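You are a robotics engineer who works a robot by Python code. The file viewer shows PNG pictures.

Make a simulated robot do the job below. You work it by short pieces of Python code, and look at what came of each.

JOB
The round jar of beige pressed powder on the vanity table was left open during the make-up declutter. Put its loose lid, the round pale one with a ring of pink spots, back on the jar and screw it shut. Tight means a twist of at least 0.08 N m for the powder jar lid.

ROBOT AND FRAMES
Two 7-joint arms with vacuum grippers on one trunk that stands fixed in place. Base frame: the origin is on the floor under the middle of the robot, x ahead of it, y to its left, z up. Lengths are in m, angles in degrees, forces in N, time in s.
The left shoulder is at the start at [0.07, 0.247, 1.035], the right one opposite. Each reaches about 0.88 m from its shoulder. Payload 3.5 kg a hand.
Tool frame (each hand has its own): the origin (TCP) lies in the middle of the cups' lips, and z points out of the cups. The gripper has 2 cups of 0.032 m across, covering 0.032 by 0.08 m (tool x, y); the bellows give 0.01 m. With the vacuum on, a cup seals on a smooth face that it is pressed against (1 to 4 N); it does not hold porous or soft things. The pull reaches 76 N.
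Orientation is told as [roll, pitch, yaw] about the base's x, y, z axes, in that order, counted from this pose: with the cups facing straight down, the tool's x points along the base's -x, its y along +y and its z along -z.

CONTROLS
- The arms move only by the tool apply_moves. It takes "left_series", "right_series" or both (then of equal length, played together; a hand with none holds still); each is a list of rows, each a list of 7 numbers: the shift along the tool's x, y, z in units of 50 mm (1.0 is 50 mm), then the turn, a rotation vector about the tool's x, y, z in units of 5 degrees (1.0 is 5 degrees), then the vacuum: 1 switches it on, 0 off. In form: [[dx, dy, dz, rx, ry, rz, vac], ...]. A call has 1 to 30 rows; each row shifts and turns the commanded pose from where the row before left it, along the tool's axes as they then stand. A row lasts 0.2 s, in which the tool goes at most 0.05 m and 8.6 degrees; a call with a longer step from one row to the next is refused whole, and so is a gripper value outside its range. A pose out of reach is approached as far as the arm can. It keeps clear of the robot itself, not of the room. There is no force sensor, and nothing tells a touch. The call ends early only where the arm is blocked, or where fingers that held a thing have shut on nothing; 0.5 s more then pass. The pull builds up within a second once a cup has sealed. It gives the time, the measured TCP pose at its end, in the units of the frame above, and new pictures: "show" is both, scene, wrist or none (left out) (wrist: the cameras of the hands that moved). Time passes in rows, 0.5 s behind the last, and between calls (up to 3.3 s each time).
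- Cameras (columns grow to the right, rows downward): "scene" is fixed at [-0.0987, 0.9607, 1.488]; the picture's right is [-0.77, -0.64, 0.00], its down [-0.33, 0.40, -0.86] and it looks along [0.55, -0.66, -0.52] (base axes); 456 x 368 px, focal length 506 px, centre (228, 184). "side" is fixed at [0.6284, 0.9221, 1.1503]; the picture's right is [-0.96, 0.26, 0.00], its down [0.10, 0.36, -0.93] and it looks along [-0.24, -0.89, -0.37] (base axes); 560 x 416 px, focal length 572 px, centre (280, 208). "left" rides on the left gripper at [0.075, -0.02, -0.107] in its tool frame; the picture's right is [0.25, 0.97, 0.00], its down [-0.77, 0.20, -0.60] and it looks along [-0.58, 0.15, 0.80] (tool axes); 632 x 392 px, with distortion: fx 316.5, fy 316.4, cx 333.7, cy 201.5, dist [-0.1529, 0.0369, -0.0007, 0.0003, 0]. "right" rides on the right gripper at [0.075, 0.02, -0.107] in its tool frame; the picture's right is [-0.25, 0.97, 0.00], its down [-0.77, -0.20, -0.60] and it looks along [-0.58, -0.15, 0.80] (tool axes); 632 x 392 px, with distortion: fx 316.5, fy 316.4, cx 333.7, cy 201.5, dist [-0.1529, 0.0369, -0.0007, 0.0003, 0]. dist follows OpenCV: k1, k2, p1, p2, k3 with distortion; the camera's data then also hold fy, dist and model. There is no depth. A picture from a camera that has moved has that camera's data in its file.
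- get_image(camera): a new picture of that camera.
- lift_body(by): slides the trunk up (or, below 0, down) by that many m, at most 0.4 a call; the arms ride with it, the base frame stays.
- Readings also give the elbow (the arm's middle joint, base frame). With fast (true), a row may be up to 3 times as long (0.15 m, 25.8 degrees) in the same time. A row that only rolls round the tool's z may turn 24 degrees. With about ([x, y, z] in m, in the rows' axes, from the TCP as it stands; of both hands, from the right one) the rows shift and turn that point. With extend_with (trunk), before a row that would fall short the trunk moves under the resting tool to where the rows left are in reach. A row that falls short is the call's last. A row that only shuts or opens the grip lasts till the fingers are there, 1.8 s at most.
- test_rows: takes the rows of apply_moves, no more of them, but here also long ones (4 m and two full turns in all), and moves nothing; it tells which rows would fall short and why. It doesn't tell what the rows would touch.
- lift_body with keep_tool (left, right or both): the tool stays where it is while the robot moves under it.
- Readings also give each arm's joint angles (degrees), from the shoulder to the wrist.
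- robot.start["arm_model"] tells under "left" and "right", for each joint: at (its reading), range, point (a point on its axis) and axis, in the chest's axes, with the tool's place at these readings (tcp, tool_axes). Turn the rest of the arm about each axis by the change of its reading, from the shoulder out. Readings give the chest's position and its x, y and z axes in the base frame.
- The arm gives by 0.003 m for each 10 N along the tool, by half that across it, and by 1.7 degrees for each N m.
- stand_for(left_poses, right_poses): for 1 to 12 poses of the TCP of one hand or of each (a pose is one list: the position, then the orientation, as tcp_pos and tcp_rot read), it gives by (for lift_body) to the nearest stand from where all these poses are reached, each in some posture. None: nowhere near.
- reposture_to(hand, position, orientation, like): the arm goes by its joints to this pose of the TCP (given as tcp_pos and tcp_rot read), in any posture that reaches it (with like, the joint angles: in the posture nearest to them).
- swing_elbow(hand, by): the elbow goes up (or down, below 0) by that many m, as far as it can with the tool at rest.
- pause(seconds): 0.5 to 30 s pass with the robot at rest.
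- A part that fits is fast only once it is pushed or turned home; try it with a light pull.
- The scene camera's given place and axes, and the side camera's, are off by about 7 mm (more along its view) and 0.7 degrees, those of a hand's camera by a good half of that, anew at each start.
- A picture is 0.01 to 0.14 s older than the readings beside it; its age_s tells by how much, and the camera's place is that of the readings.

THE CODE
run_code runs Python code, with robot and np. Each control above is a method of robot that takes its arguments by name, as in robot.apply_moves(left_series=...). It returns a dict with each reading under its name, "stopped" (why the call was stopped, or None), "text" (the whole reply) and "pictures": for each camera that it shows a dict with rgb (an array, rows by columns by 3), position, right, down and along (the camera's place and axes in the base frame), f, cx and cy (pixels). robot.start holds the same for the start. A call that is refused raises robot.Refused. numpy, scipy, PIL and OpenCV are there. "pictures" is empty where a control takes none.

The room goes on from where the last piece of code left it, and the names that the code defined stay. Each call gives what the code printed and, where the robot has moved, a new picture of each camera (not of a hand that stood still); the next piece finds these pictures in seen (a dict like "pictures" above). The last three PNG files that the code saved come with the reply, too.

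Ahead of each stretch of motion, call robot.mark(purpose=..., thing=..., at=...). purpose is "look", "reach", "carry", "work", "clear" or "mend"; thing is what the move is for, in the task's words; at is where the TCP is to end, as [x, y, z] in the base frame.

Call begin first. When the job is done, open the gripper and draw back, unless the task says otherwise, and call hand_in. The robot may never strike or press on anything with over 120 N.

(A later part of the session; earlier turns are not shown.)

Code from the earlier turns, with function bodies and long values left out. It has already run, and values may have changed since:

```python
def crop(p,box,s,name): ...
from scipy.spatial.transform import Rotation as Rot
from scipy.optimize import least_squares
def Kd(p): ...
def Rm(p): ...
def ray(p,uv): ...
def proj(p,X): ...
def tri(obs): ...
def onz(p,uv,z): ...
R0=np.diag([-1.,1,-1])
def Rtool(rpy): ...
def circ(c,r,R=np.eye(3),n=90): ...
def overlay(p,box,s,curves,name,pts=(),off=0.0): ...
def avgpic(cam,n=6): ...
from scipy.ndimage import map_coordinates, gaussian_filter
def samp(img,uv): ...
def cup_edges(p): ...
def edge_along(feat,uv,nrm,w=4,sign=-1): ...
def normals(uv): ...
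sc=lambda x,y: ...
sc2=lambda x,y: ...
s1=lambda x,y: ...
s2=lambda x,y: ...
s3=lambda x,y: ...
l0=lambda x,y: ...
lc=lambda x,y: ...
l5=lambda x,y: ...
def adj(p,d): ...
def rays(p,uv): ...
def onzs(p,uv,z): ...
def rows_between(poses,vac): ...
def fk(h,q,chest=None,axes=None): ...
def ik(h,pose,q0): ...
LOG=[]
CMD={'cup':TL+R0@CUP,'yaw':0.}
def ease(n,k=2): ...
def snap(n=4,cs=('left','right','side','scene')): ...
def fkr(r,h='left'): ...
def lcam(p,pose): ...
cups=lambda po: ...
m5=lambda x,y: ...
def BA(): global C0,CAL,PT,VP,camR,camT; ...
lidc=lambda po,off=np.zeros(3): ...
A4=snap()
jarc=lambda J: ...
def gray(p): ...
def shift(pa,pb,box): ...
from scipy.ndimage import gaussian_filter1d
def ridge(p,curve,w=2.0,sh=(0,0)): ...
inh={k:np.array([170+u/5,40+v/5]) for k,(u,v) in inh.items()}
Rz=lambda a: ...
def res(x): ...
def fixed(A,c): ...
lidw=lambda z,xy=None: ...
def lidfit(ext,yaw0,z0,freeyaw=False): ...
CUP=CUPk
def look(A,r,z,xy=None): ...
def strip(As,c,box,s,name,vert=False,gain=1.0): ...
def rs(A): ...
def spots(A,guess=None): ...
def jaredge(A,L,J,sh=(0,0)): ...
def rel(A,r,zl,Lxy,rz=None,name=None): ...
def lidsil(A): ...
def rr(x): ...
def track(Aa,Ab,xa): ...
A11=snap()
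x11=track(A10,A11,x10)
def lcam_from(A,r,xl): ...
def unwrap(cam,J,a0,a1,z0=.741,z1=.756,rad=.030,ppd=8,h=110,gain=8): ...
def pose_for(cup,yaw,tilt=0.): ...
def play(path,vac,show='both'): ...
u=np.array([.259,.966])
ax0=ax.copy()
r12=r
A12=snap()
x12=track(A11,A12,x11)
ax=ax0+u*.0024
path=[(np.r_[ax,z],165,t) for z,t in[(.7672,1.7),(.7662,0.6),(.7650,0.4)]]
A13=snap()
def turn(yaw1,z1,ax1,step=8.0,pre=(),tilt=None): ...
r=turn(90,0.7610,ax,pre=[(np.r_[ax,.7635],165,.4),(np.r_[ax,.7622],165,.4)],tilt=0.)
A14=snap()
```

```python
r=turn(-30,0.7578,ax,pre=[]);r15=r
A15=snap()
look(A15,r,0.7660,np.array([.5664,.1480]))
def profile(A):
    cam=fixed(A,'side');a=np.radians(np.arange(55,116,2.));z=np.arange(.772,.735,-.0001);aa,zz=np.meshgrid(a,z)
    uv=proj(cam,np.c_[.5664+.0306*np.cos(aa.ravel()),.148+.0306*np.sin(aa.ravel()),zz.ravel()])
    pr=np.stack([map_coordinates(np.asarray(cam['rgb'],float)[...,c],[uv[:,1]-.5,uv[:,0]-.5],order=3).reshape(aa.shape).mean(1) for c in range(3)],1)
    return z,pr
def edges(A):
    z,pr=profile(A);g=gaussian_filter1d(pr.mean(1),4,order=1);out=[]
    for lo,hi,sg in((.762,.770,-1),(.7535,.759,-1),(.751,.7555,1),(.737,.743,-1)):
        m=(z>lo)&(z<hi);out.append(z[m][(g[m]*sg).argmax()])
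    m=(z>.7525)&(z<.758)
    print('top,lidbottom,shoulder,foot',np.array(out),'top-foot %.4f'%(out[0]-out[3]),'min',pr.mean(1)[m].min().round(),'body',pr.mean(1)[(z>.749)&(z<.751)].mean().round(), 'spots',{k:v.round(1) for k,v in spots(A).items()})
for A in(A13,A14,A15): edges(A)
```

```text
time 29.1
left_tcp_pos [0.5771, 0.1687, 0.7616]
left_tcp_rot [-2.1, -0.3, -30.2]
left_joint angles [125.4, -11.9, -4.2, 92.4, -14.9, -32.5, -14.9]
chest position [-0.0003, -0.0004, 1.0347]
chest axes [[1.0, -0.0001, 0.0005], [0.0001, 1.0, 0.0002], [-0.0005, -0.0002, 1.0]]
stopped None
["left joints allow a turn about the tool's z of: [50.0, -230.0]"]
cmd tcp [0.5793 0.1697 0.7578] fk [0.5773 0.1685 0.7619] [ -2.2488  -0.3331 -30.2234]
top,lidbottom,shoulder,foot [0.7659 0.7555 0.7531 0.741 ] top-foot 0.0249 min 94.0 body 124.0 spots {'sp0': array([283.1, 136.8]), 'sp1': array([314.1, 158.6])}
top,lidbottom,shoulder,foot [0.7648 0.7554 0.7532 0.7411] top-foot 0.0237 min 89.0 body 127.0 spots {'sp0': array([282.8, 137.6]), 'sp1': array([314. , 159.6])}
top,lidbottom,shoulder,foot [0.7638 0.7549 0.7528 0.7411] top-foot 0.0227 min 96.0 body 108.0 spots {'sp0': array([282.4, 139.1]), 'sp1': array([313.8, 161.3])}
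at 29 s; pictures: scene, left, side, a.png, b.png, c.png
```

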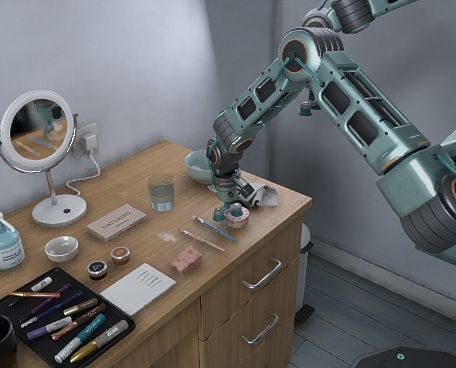

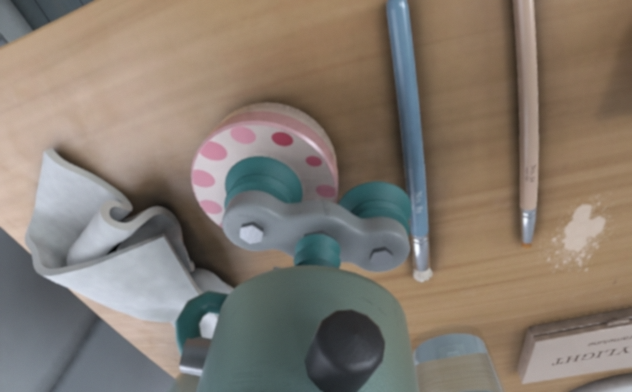

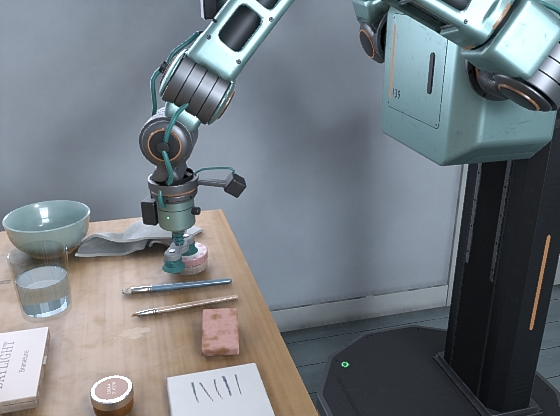

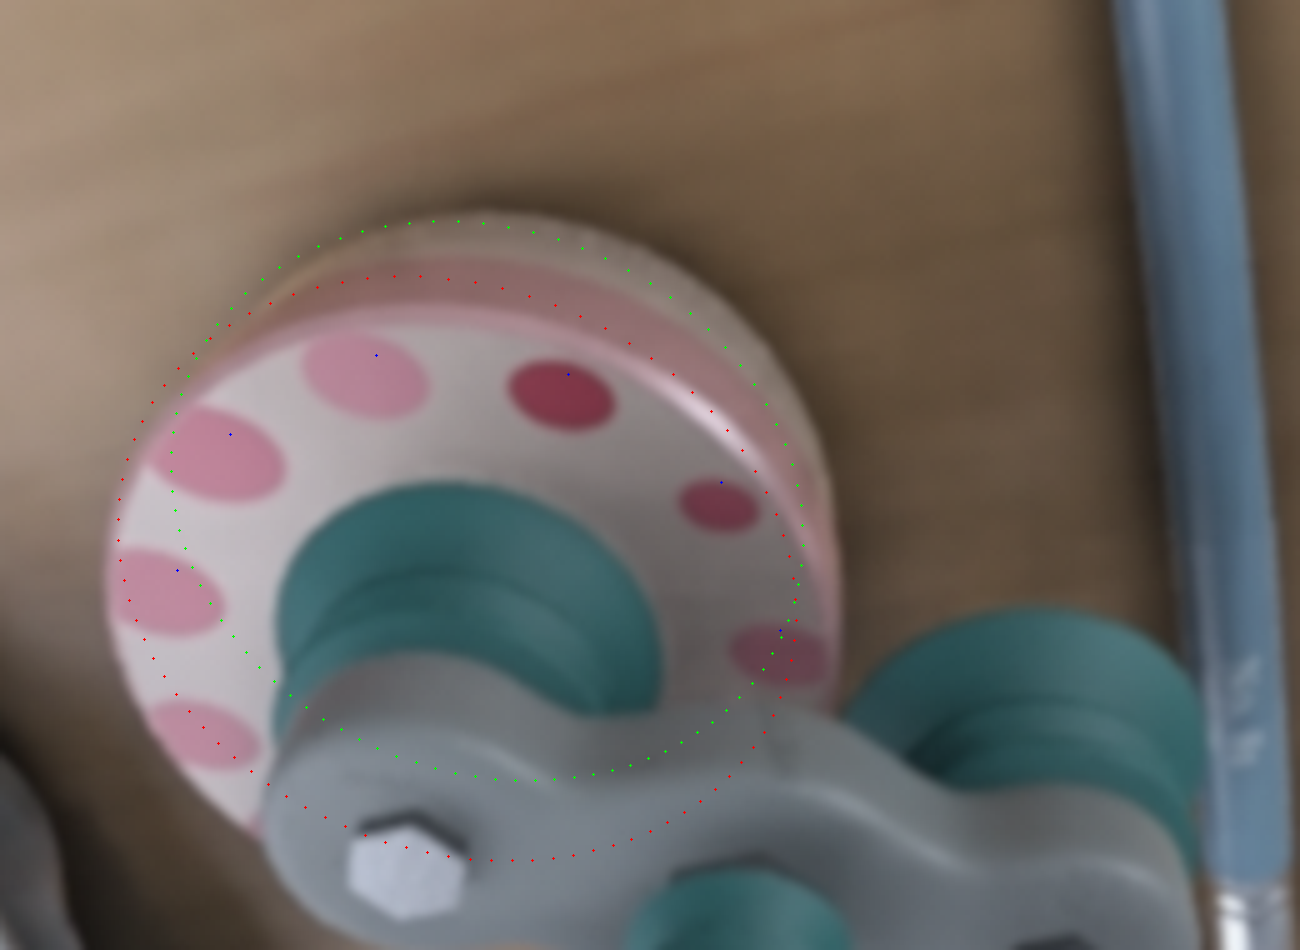

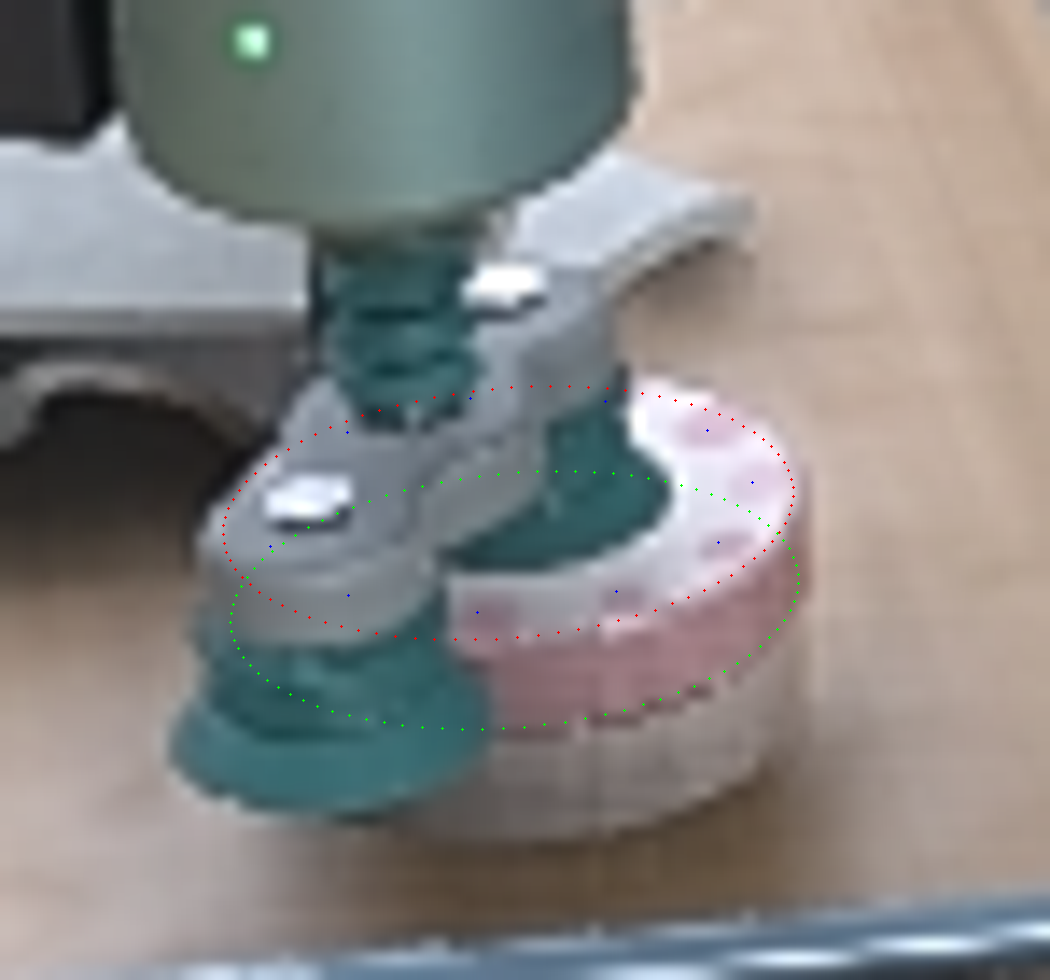

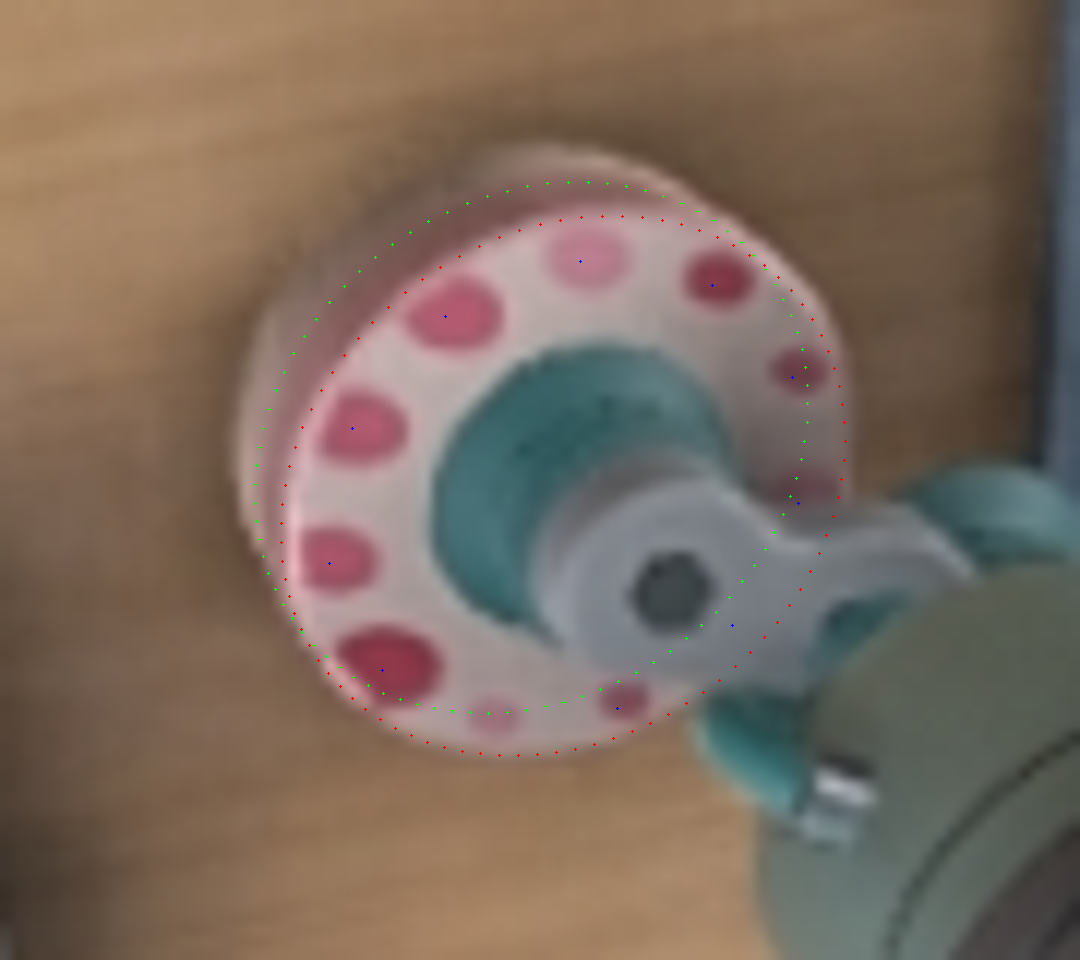

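```python
r=turn(-118,0.7565,ax,tilt=-1.4);r16=r
A16=snap()
look(A16,r,0.7655,np.array([.5660,.1480]))
edges(A16)
```

```text
time 32.0
left_tcp_pos [0.5862, 0.1355, 0.7603]
left_tcp_rot [0.2, -0.7, -118.1]
left_joint angles [124.7, -13.9, -0.1, 89.1, -10.5, -34.3, -100.6]
chest position [-0.0008, -0.0004, 1.0335]
chest axes [[1.0, 0.0001, 0.0004], [-0.0001, 1.0, 0.0001], [-0.0004, -0.0001, 1.0]]
stopped None
["left joints allow a turn about the tool's z of: [50.0, -320.0]"]
cmd tcp [0.589  0.1377 0.7571] fk [0.587  0.1363 0.7611] [   0.2848   -0.642  -118.01  ]
top,lidbottom,shoulder,foot [0.7633 0.7583 0.7533 0.741 ] top-foot 0.0223 min 124.0 body 128.0 spots {'sp0': array([282. , 140.2]), 'sp1': array([313.7, 162.3])}
at 32 s; pictures: scene, left, side, a.png, b.png, c.png
```

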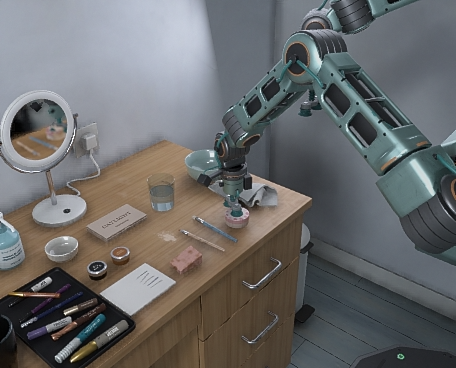

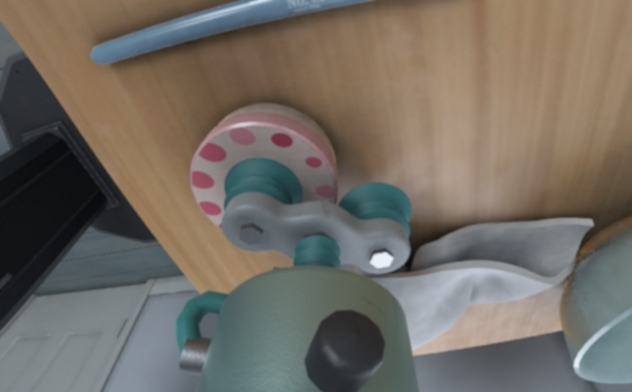

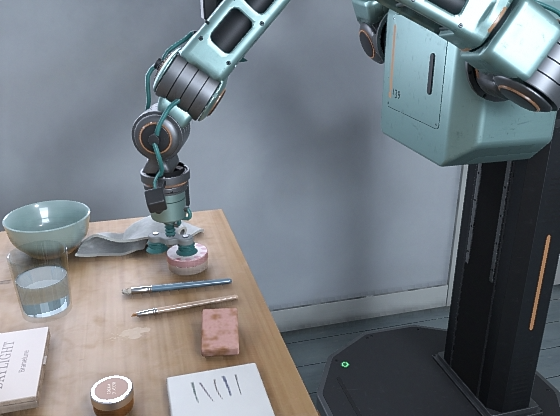

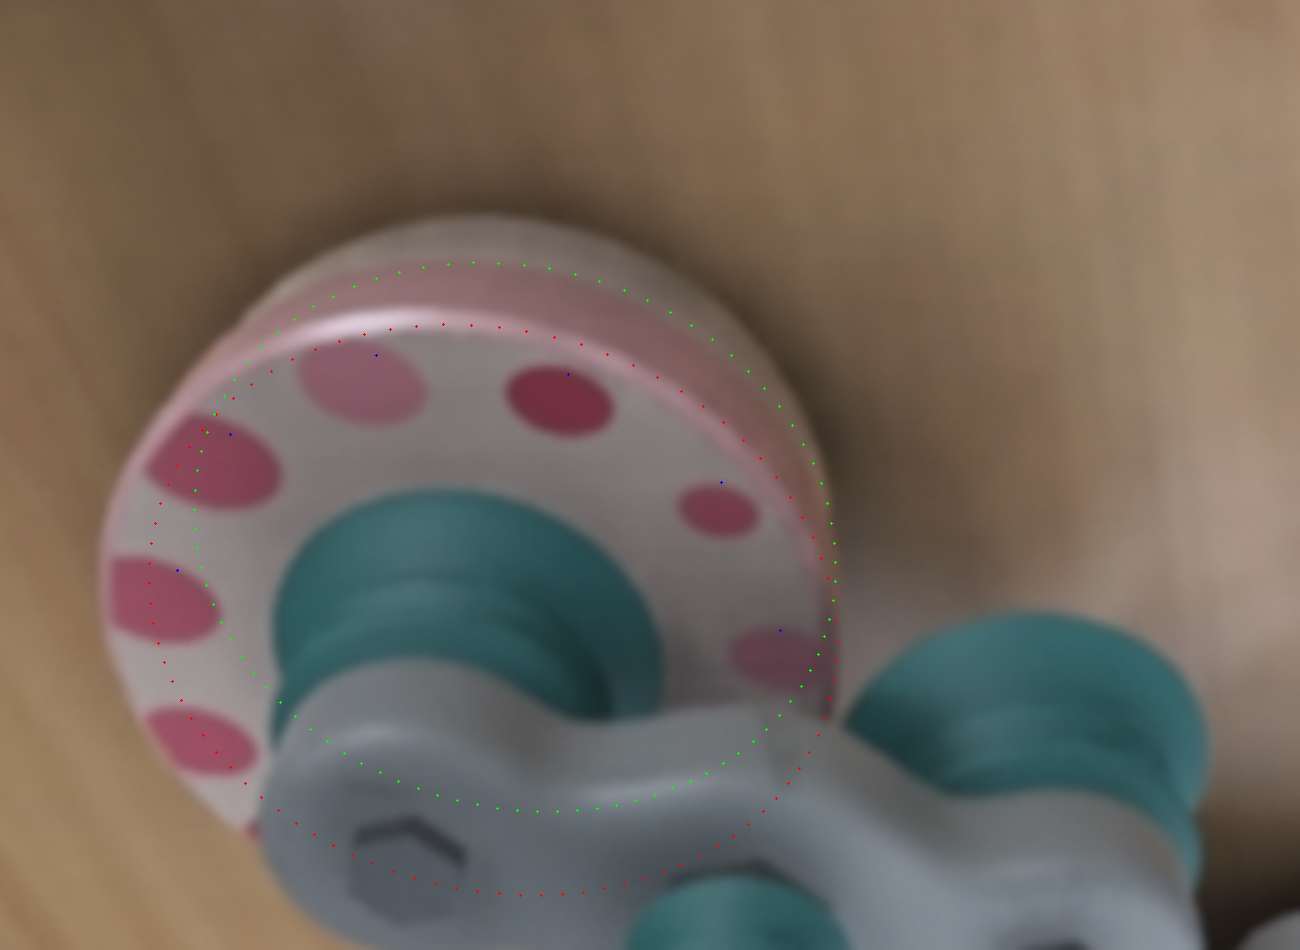

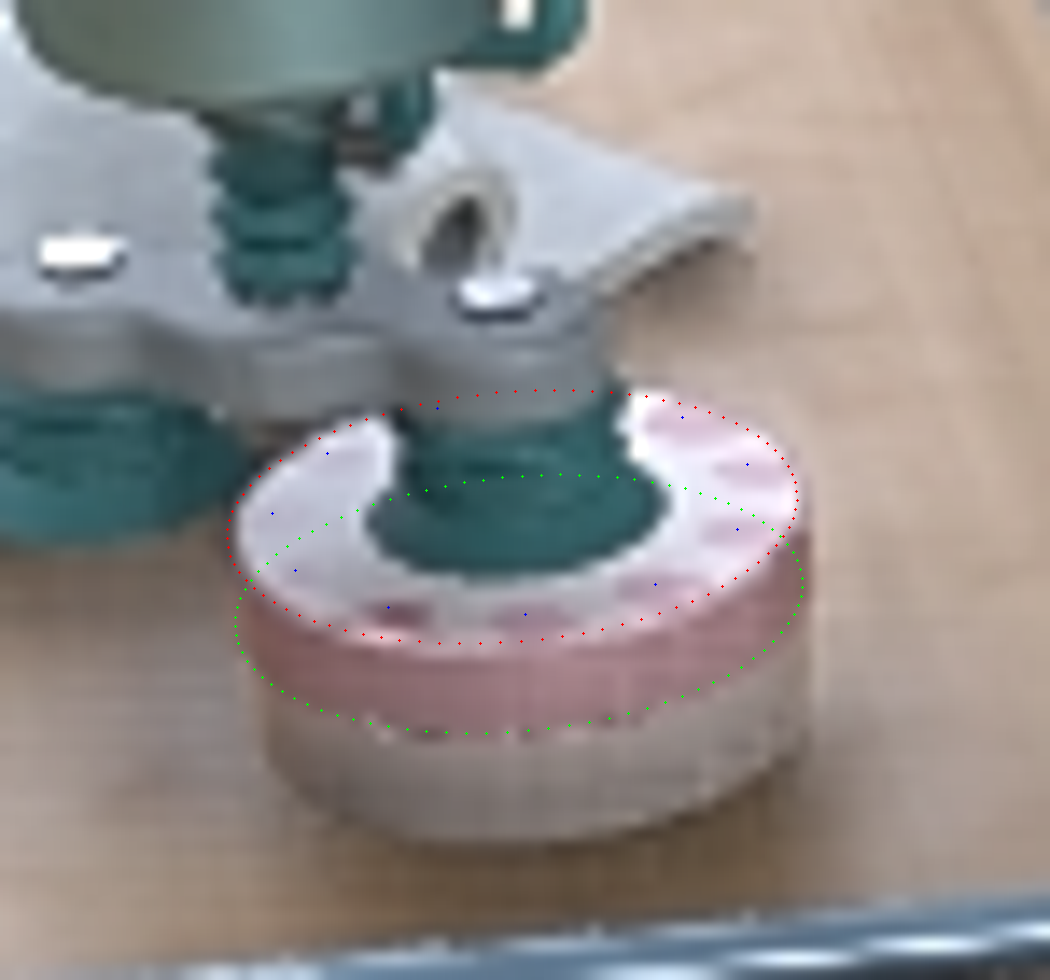

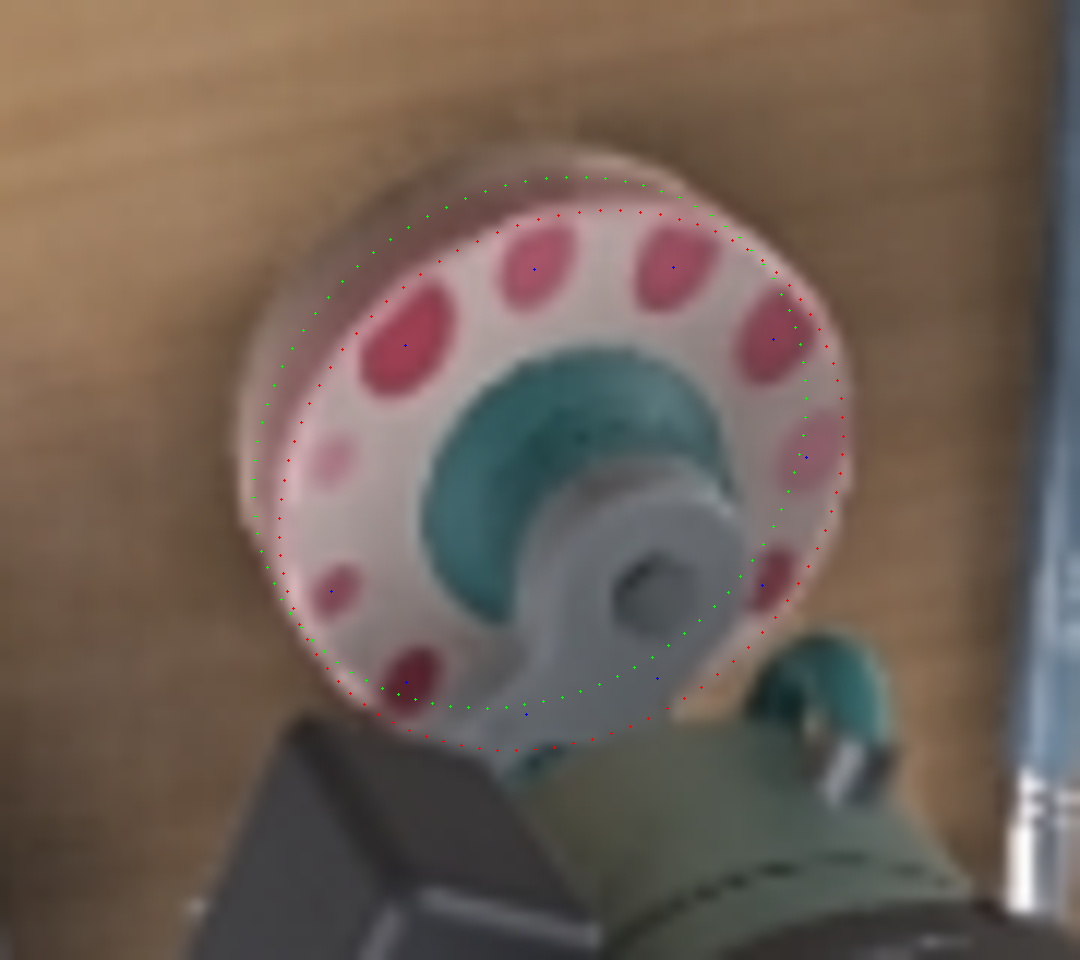

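```python
ax=ax+[-0.0012,-0.0002]
r=turn(-150,0.7480,ax,step=5.5,pre=[(np.r_[ax,.7525],-118,-1.0),(np.r_[ax,.7490],-118,-0.7)],tilt=-0.7) if False else None
path=[(np.r_[ax,.7530],-119,-1.1),(np.r_[ax,.7500],-121,-.8),(np.r_[ax,.7485],-125,-.7)]+[(np.r_[ax,.7482],y,-.7) for y in(-130,-135,-140,-145,-150)]
robot.mark(purpose='work',thing='powder jar lid',at=pose_for(*path[-1])[0].tolist())
r=play(path,1);r17=r
A17=snap()
look(A17,r,0.7650,np.array([.5660,.1480]))
edges(A17);rel(A17,r,.765,(.566,.148));rel(A16,r16,.765,(.566,.148))
```

```text
time 34.5
left_tcp_pos [0.5797, 0.1272, 0.7565]
left_tcp_rot [0.2, -0.1, -150.0]
left_joint angles [124.8, -13.6, 3.2, 90.3, -6.3, -33.4, -133.5]
chest position [-0.0016, 0.0006, 1.0326]
chest axes [[1.0, 0.0002, 0.0015], [-0.0002, 1.0, 0.0001], [-0.0015, -0.0001, 1.0]]
stopped None
["left joints allow a turn about the tool's z of: [40.0, -350.0]"]
cmd tcp [0.5789 0.1277 0.7485] fk [0.5789 0.1278 0.7558] [   0.1683   -0.0623 -149.9965]
top,lidbottom,shoulder,foot [0.7628 0.7579 0.7529 0.7405] top-foot 0.0223 min 124.0 body 132.0 spots {'sp0': array([284.2, 135.8]), 'sp1': array([318.3, 151.1])}
bellows [-0.0024  0.0006] jar [0.5614 0.1474] lid-jar [0.0046 0.0006] rms 0.25298751143827125
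bellows [ 0.0043 -0.    ] jar [0.5658 0.1473] lid-jar [0.0002 0.0007] rms 0.14353712741012614
at 35 s; pictures: scene, left, side, a.png, b.png, c.png
```

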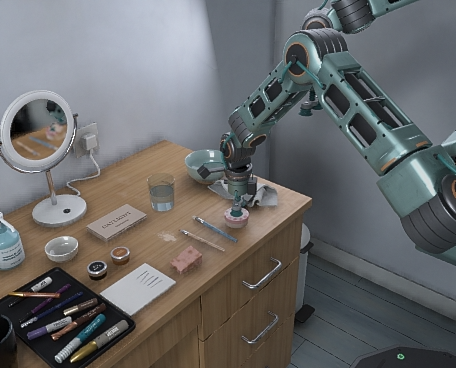

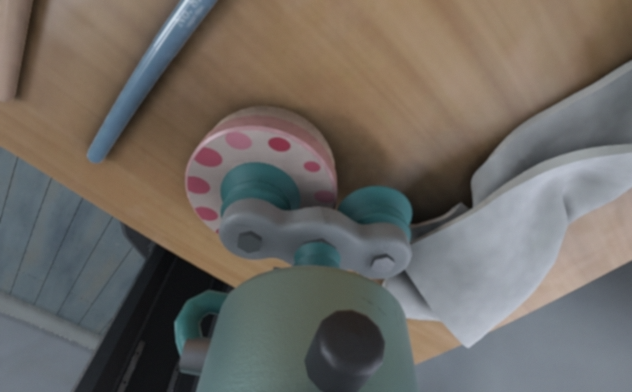

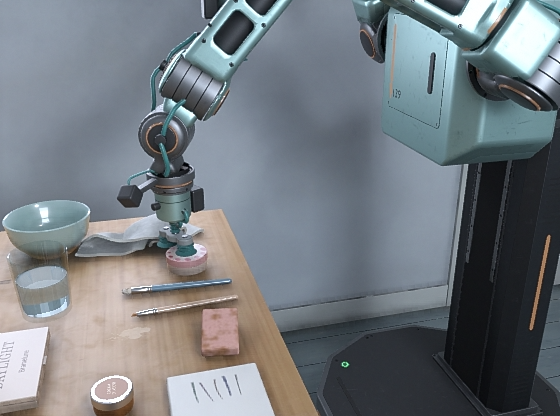

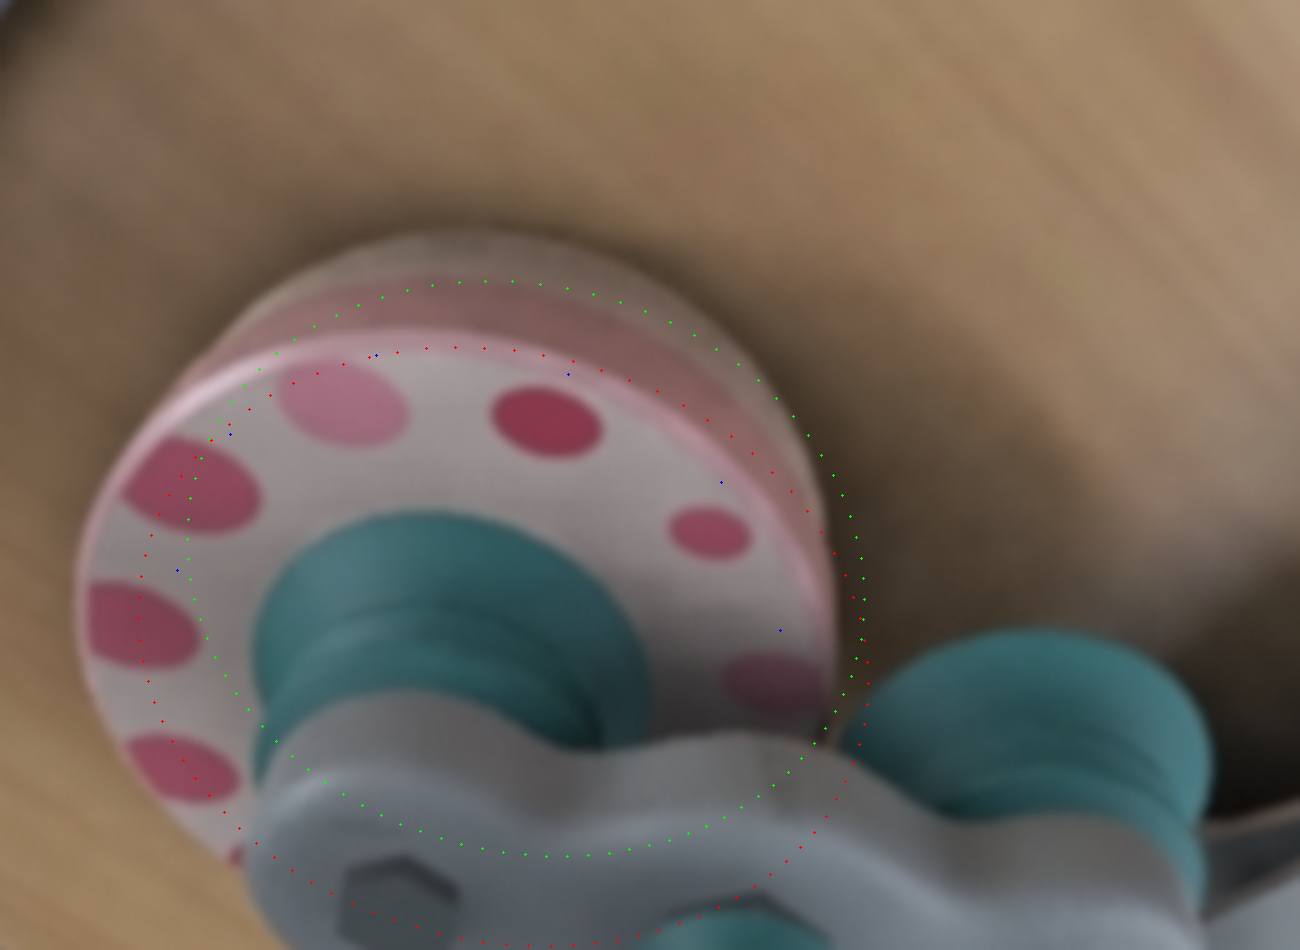

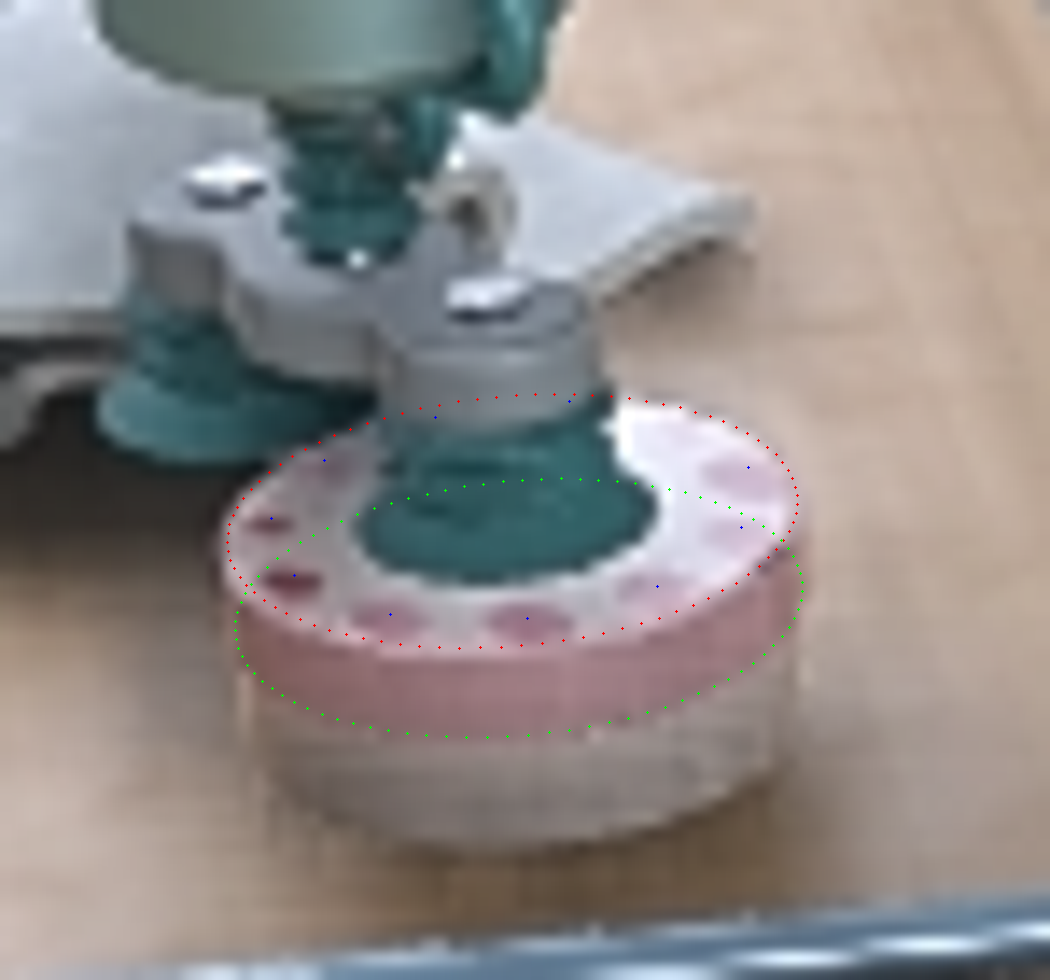

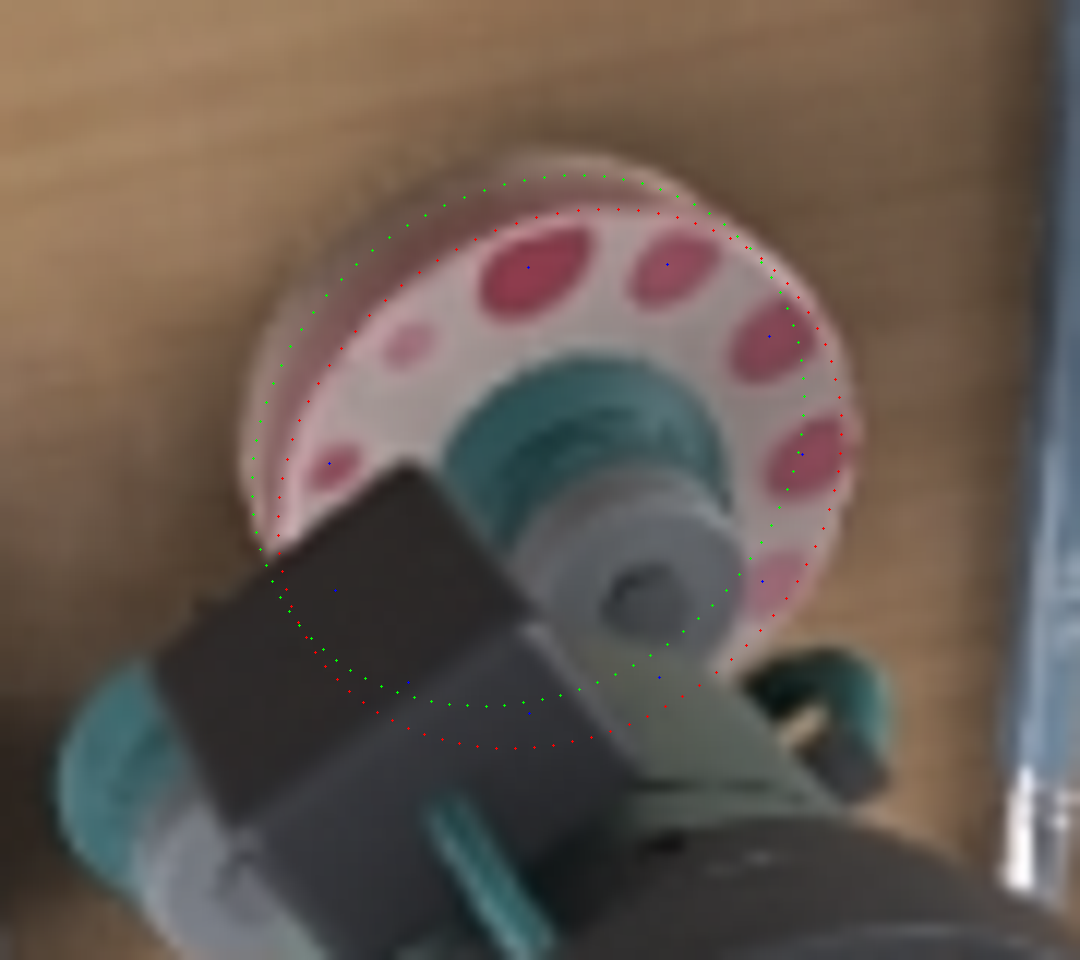

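```python
A17=snap(10)
path=[(np.r_[ax,.7482],y,-.7) for y in(-156,-162,-168,-174,-180,-186)]
ps=[pose_for(CMD['cup'],CMD['yaw'],CMD['tilt'])]+[pose_for(*q) for q in path]
t=robot.test_rows(left_series=rows_between(ps,1))['text'];print(t)
if 'every row' in t:
    robot.mark(purpose='work',thing='powder jar lid',at=pose_for(*path[-1])[0].tolist())
    r=play(path,1);r18=r
    A18=snap(10)
    look(A18,r,0.7650,np.array([.5660,.1480]))
    edges(A17);edges(A18)
```

```text
every row is in reach
time 36.5
left_tcp_pos [0.5649, 0.1216, 0.7553]
left_tcp_rot [0.5, 0.0, 173.9]
left_joint angles [126.0, -18.9, -3.0, 93.4, -16.3, -30.4, -163.8]
chest position [-0.0012, 0.0001, 1.0329]
chest axes [[1.0, -0.0002, 0.0011], [0.0002, 1.0, 0.0006], [-0.0011, -0.0006, 1.0]]
stopped None
["left joints allow a turn about the tool's z of: [0.0, -360.0]"]
cmd tcp [0.5644 0.1243 0.7485] fk [0.5639 0.1229 0.7541] [  0.5177   0.0242 174.0283]
top,lidbottom,shoulder,foot [0.7628 0.7579 0.7529 0.7405] top-foot 0.0223 min 124.0 body 132.0 spots {'sp0': array([283.7, 135.1]), 'sp1': array([318.1, 150.8])}
top,lidbottom,shoulder,foot [0.7633 0.7562 0.7536 0.7411] top-foot 0.0222 min 125.0 body 129.0 spots {'sp0': array([283.5, 130.4]), 'sp1': array([317.1, 152.2])}
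at 36 s; pictures: scene, left, side, a.png, b.png, c.png
```

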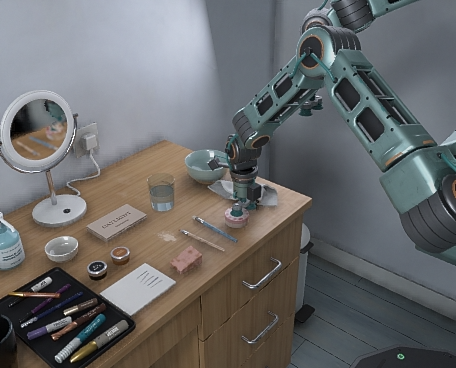

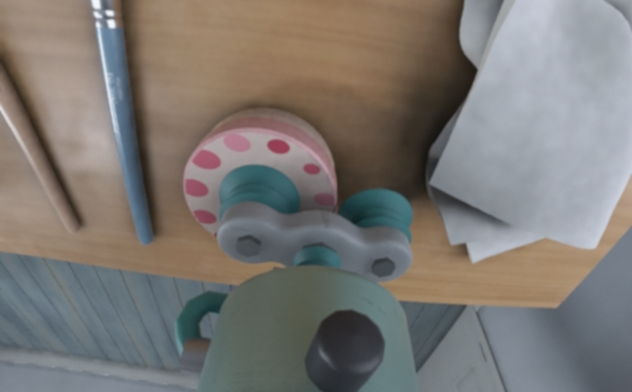

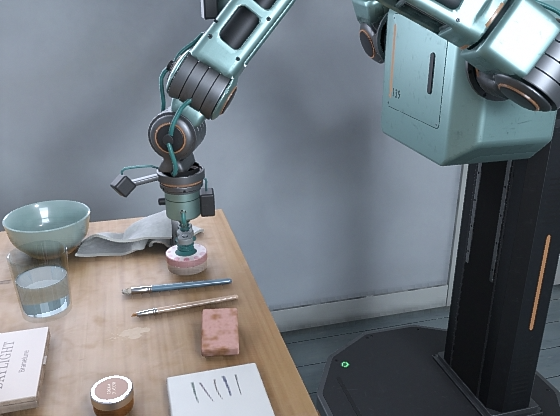

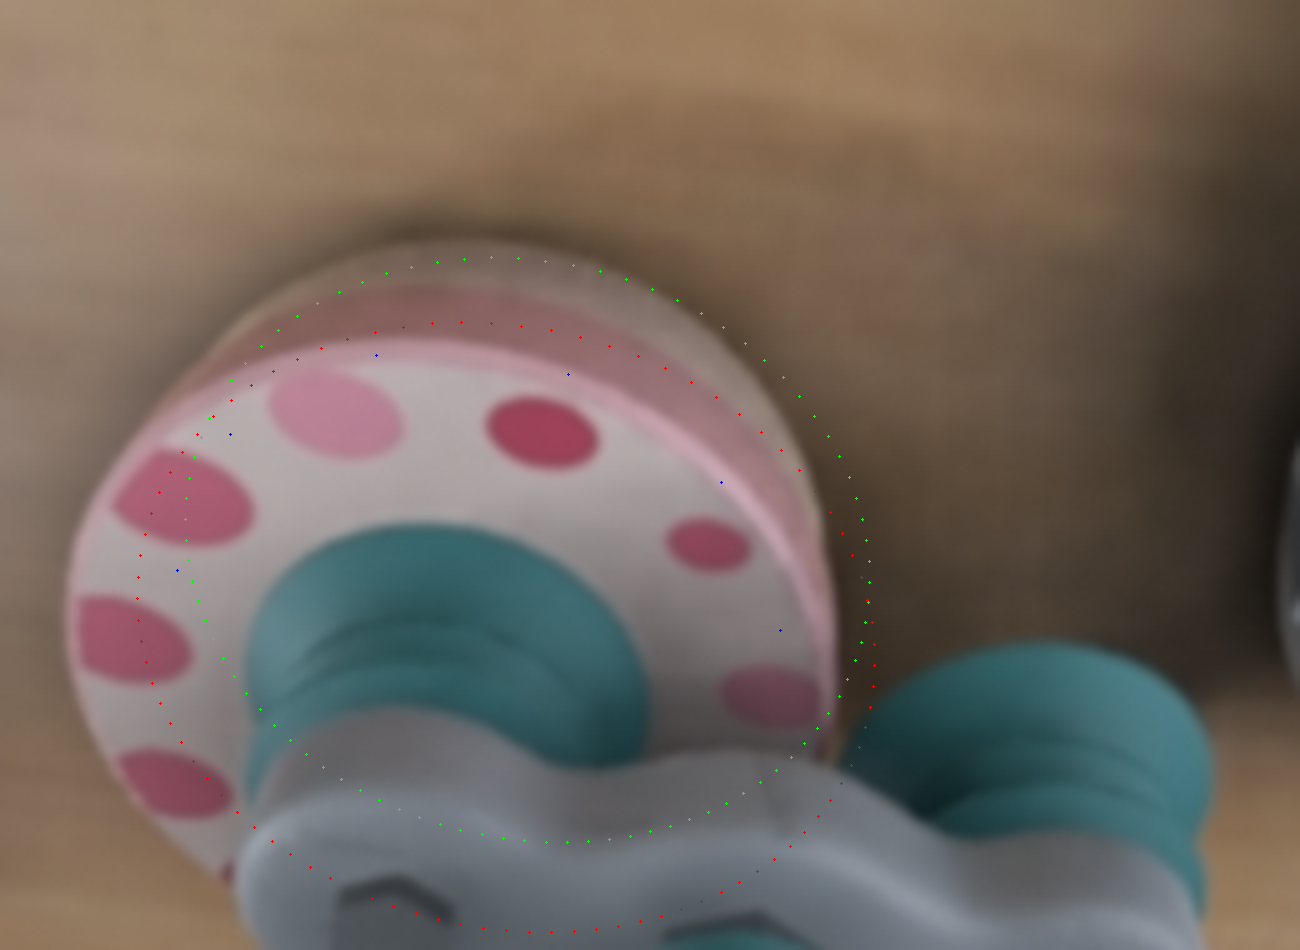

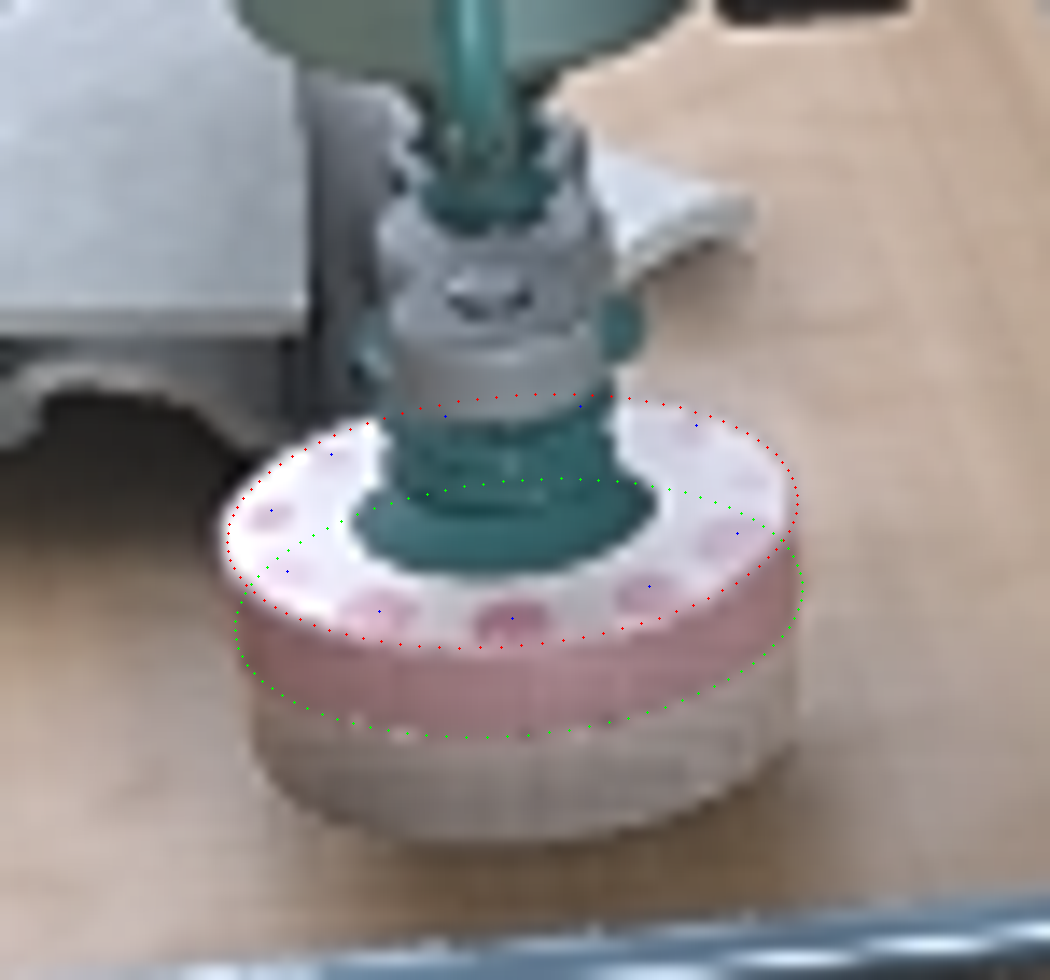

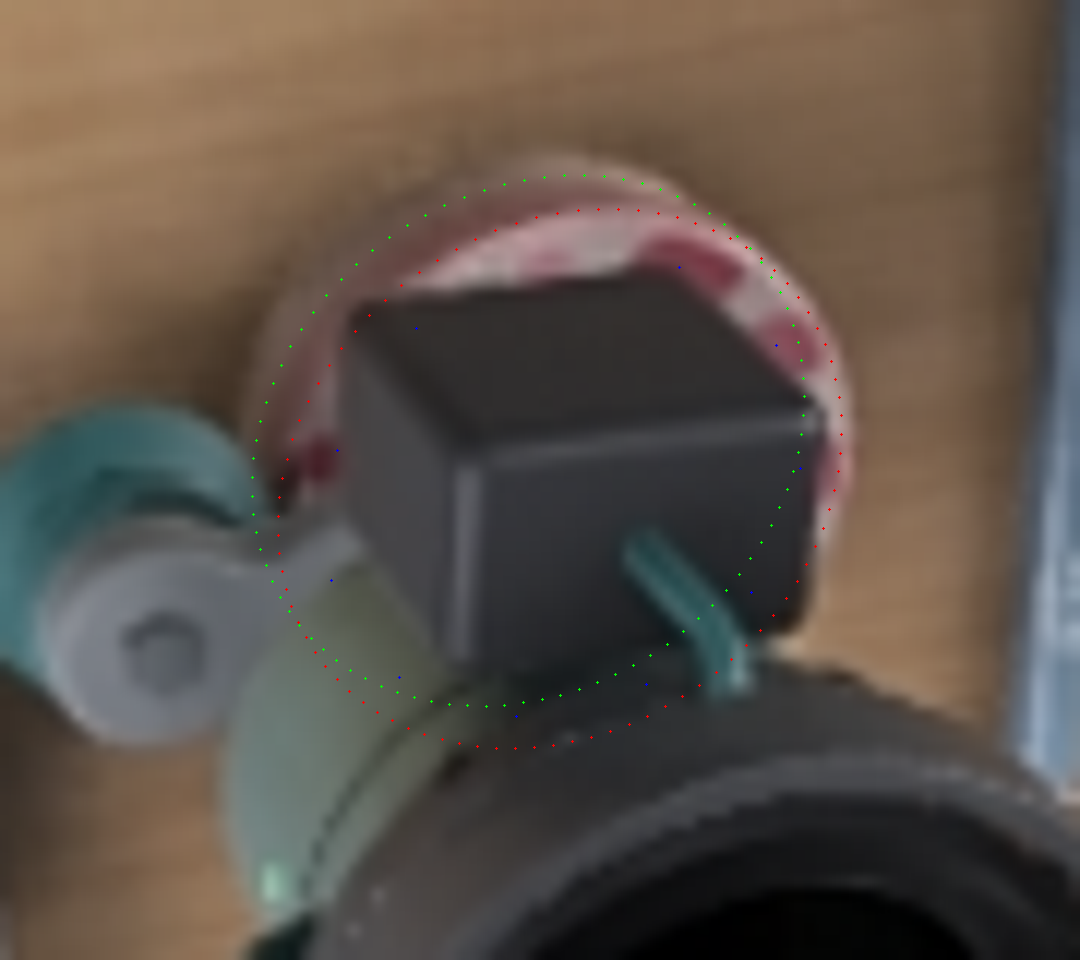

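```python
Lc_=lcam(A4['left'],(np.zeros(3),R0));s4=spots(A4);P4={k:onz(Lc_,s4[k],.001) for k in s4}
def handgap(A,b0):
    s=spots(A,{**inh,**{k:proj(Lc_,P4[k]+[0,0,b0])[0] for k in P4}})
    c0=R0@np.array([-.0009,-.0244,-.001])
    f=least_squares(lambda x:np.concatenate([proj(Lc_,c0+Rz(x[1]*1000)@(P4[k]-c0)+[0,0,x[0]])[0]-s[k] for k in s]),[b0,0.]);b=f.x[0]
    c=c0+[0,0,b];im=np.asarray(A['left']['rgb'],float);out=[]
    for dz,rad,feat in((.011,.0306,(im[...,0]-im[...,1])/(im[...,0]+im[...,1])*200),(.0235,.030,im[...,2])):
        for it in range(2):
            uv=proj(Lc_,circ(c-[0,0,dz],rad,n=300));n=normals(uv);a=np.degrees(np.arctan2(n[:,0],-n[:,1]));ok=(a>0)&(a<55)
            e,g=edge_along(feat,uv,n,3,-1);sens=((proj(Lc_,circ(c-[0,0,dz+.001],rad,n=300))-uv)*n).sum(1)
            dz+=np.median((((e-uv)*n).sum(1)/sens)[ok])*.001
        out.append(dz*1000)
    print('bellows %.2f slip %.2f lid bottom %.2f jar foot %.2f'%(b*1000,f.x[1]*1000,*out),end=' | ')
def sidegap(A):
    z,pr=profile(A);c=(pr[:,0]-pr[:,1])/(pr[:,0]+pr[:,1]);g=gaussian_filter1d(c,6,order=1);m=(z>.751)&(z<.758);zb=z[m][g[m].argmin()]
    c=(pr[:,0]-pr[:,2])/(pr[:,0]+pr[:,2]);g=gaussian_filter1d(c,6,order=1);m=(z>.737)&(z<.744);zf=z[m][g[m].argmax()]
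    print('side lid bottom-foot %.1f'%((zb-zf)*1000),zb.round(4),zf.round(4))
for A,b0,t in((A13,.0016,0),(A14,.002,75),(A15,.0035,195),(A16,.0043,283),(A17,.008,315),(A18,.0095,351)):
    print(t,end=' ');handgap(A,b0);sidegap(A)
strip([A13,A14,A15,A16,A17,A18],'side',(160,256,214,280),9,'a.png',True,2.0)
strip([A13,A16,A17,A18],'scene',(220,205,254,233),11,'b.png',False,2.0)
```

```text
0 bellows 1.44 slip 0.01 lid bottom 11.24 jar foot 24.33 | side lid bottom-foot 13.2 0.7536 0.7404
75 bellows 2.17 slip 0.04 lid bottom 11.00 jar foot 23.62 | side lid bottom-foot 13.0 0.7536 0.7406
195 bellows 3.50 slip 0.02 lid bottom 11.10 jar foot 23.08 | side lid bottom-foot 14.0 0.7546 0.7406
283 bellows 4.35 slip 0.09 lid bottom 11.20 jar foot 22.69 | side lid bottom-foot 13.2 0.7537 0.7405
315 bellows 8.25 slip 1.14 lid bottom 11.19 jar foot 22.58 | side lid bottom-foot 13.2 0.7532 0.74
351 bellows 9.99 slip 1.22 lid bottom 11.00 jar foot 22.16 | side lid bottom-foot 13.2 0.7537 0.7405
at 36 s; pictures: a.png, b.png
```

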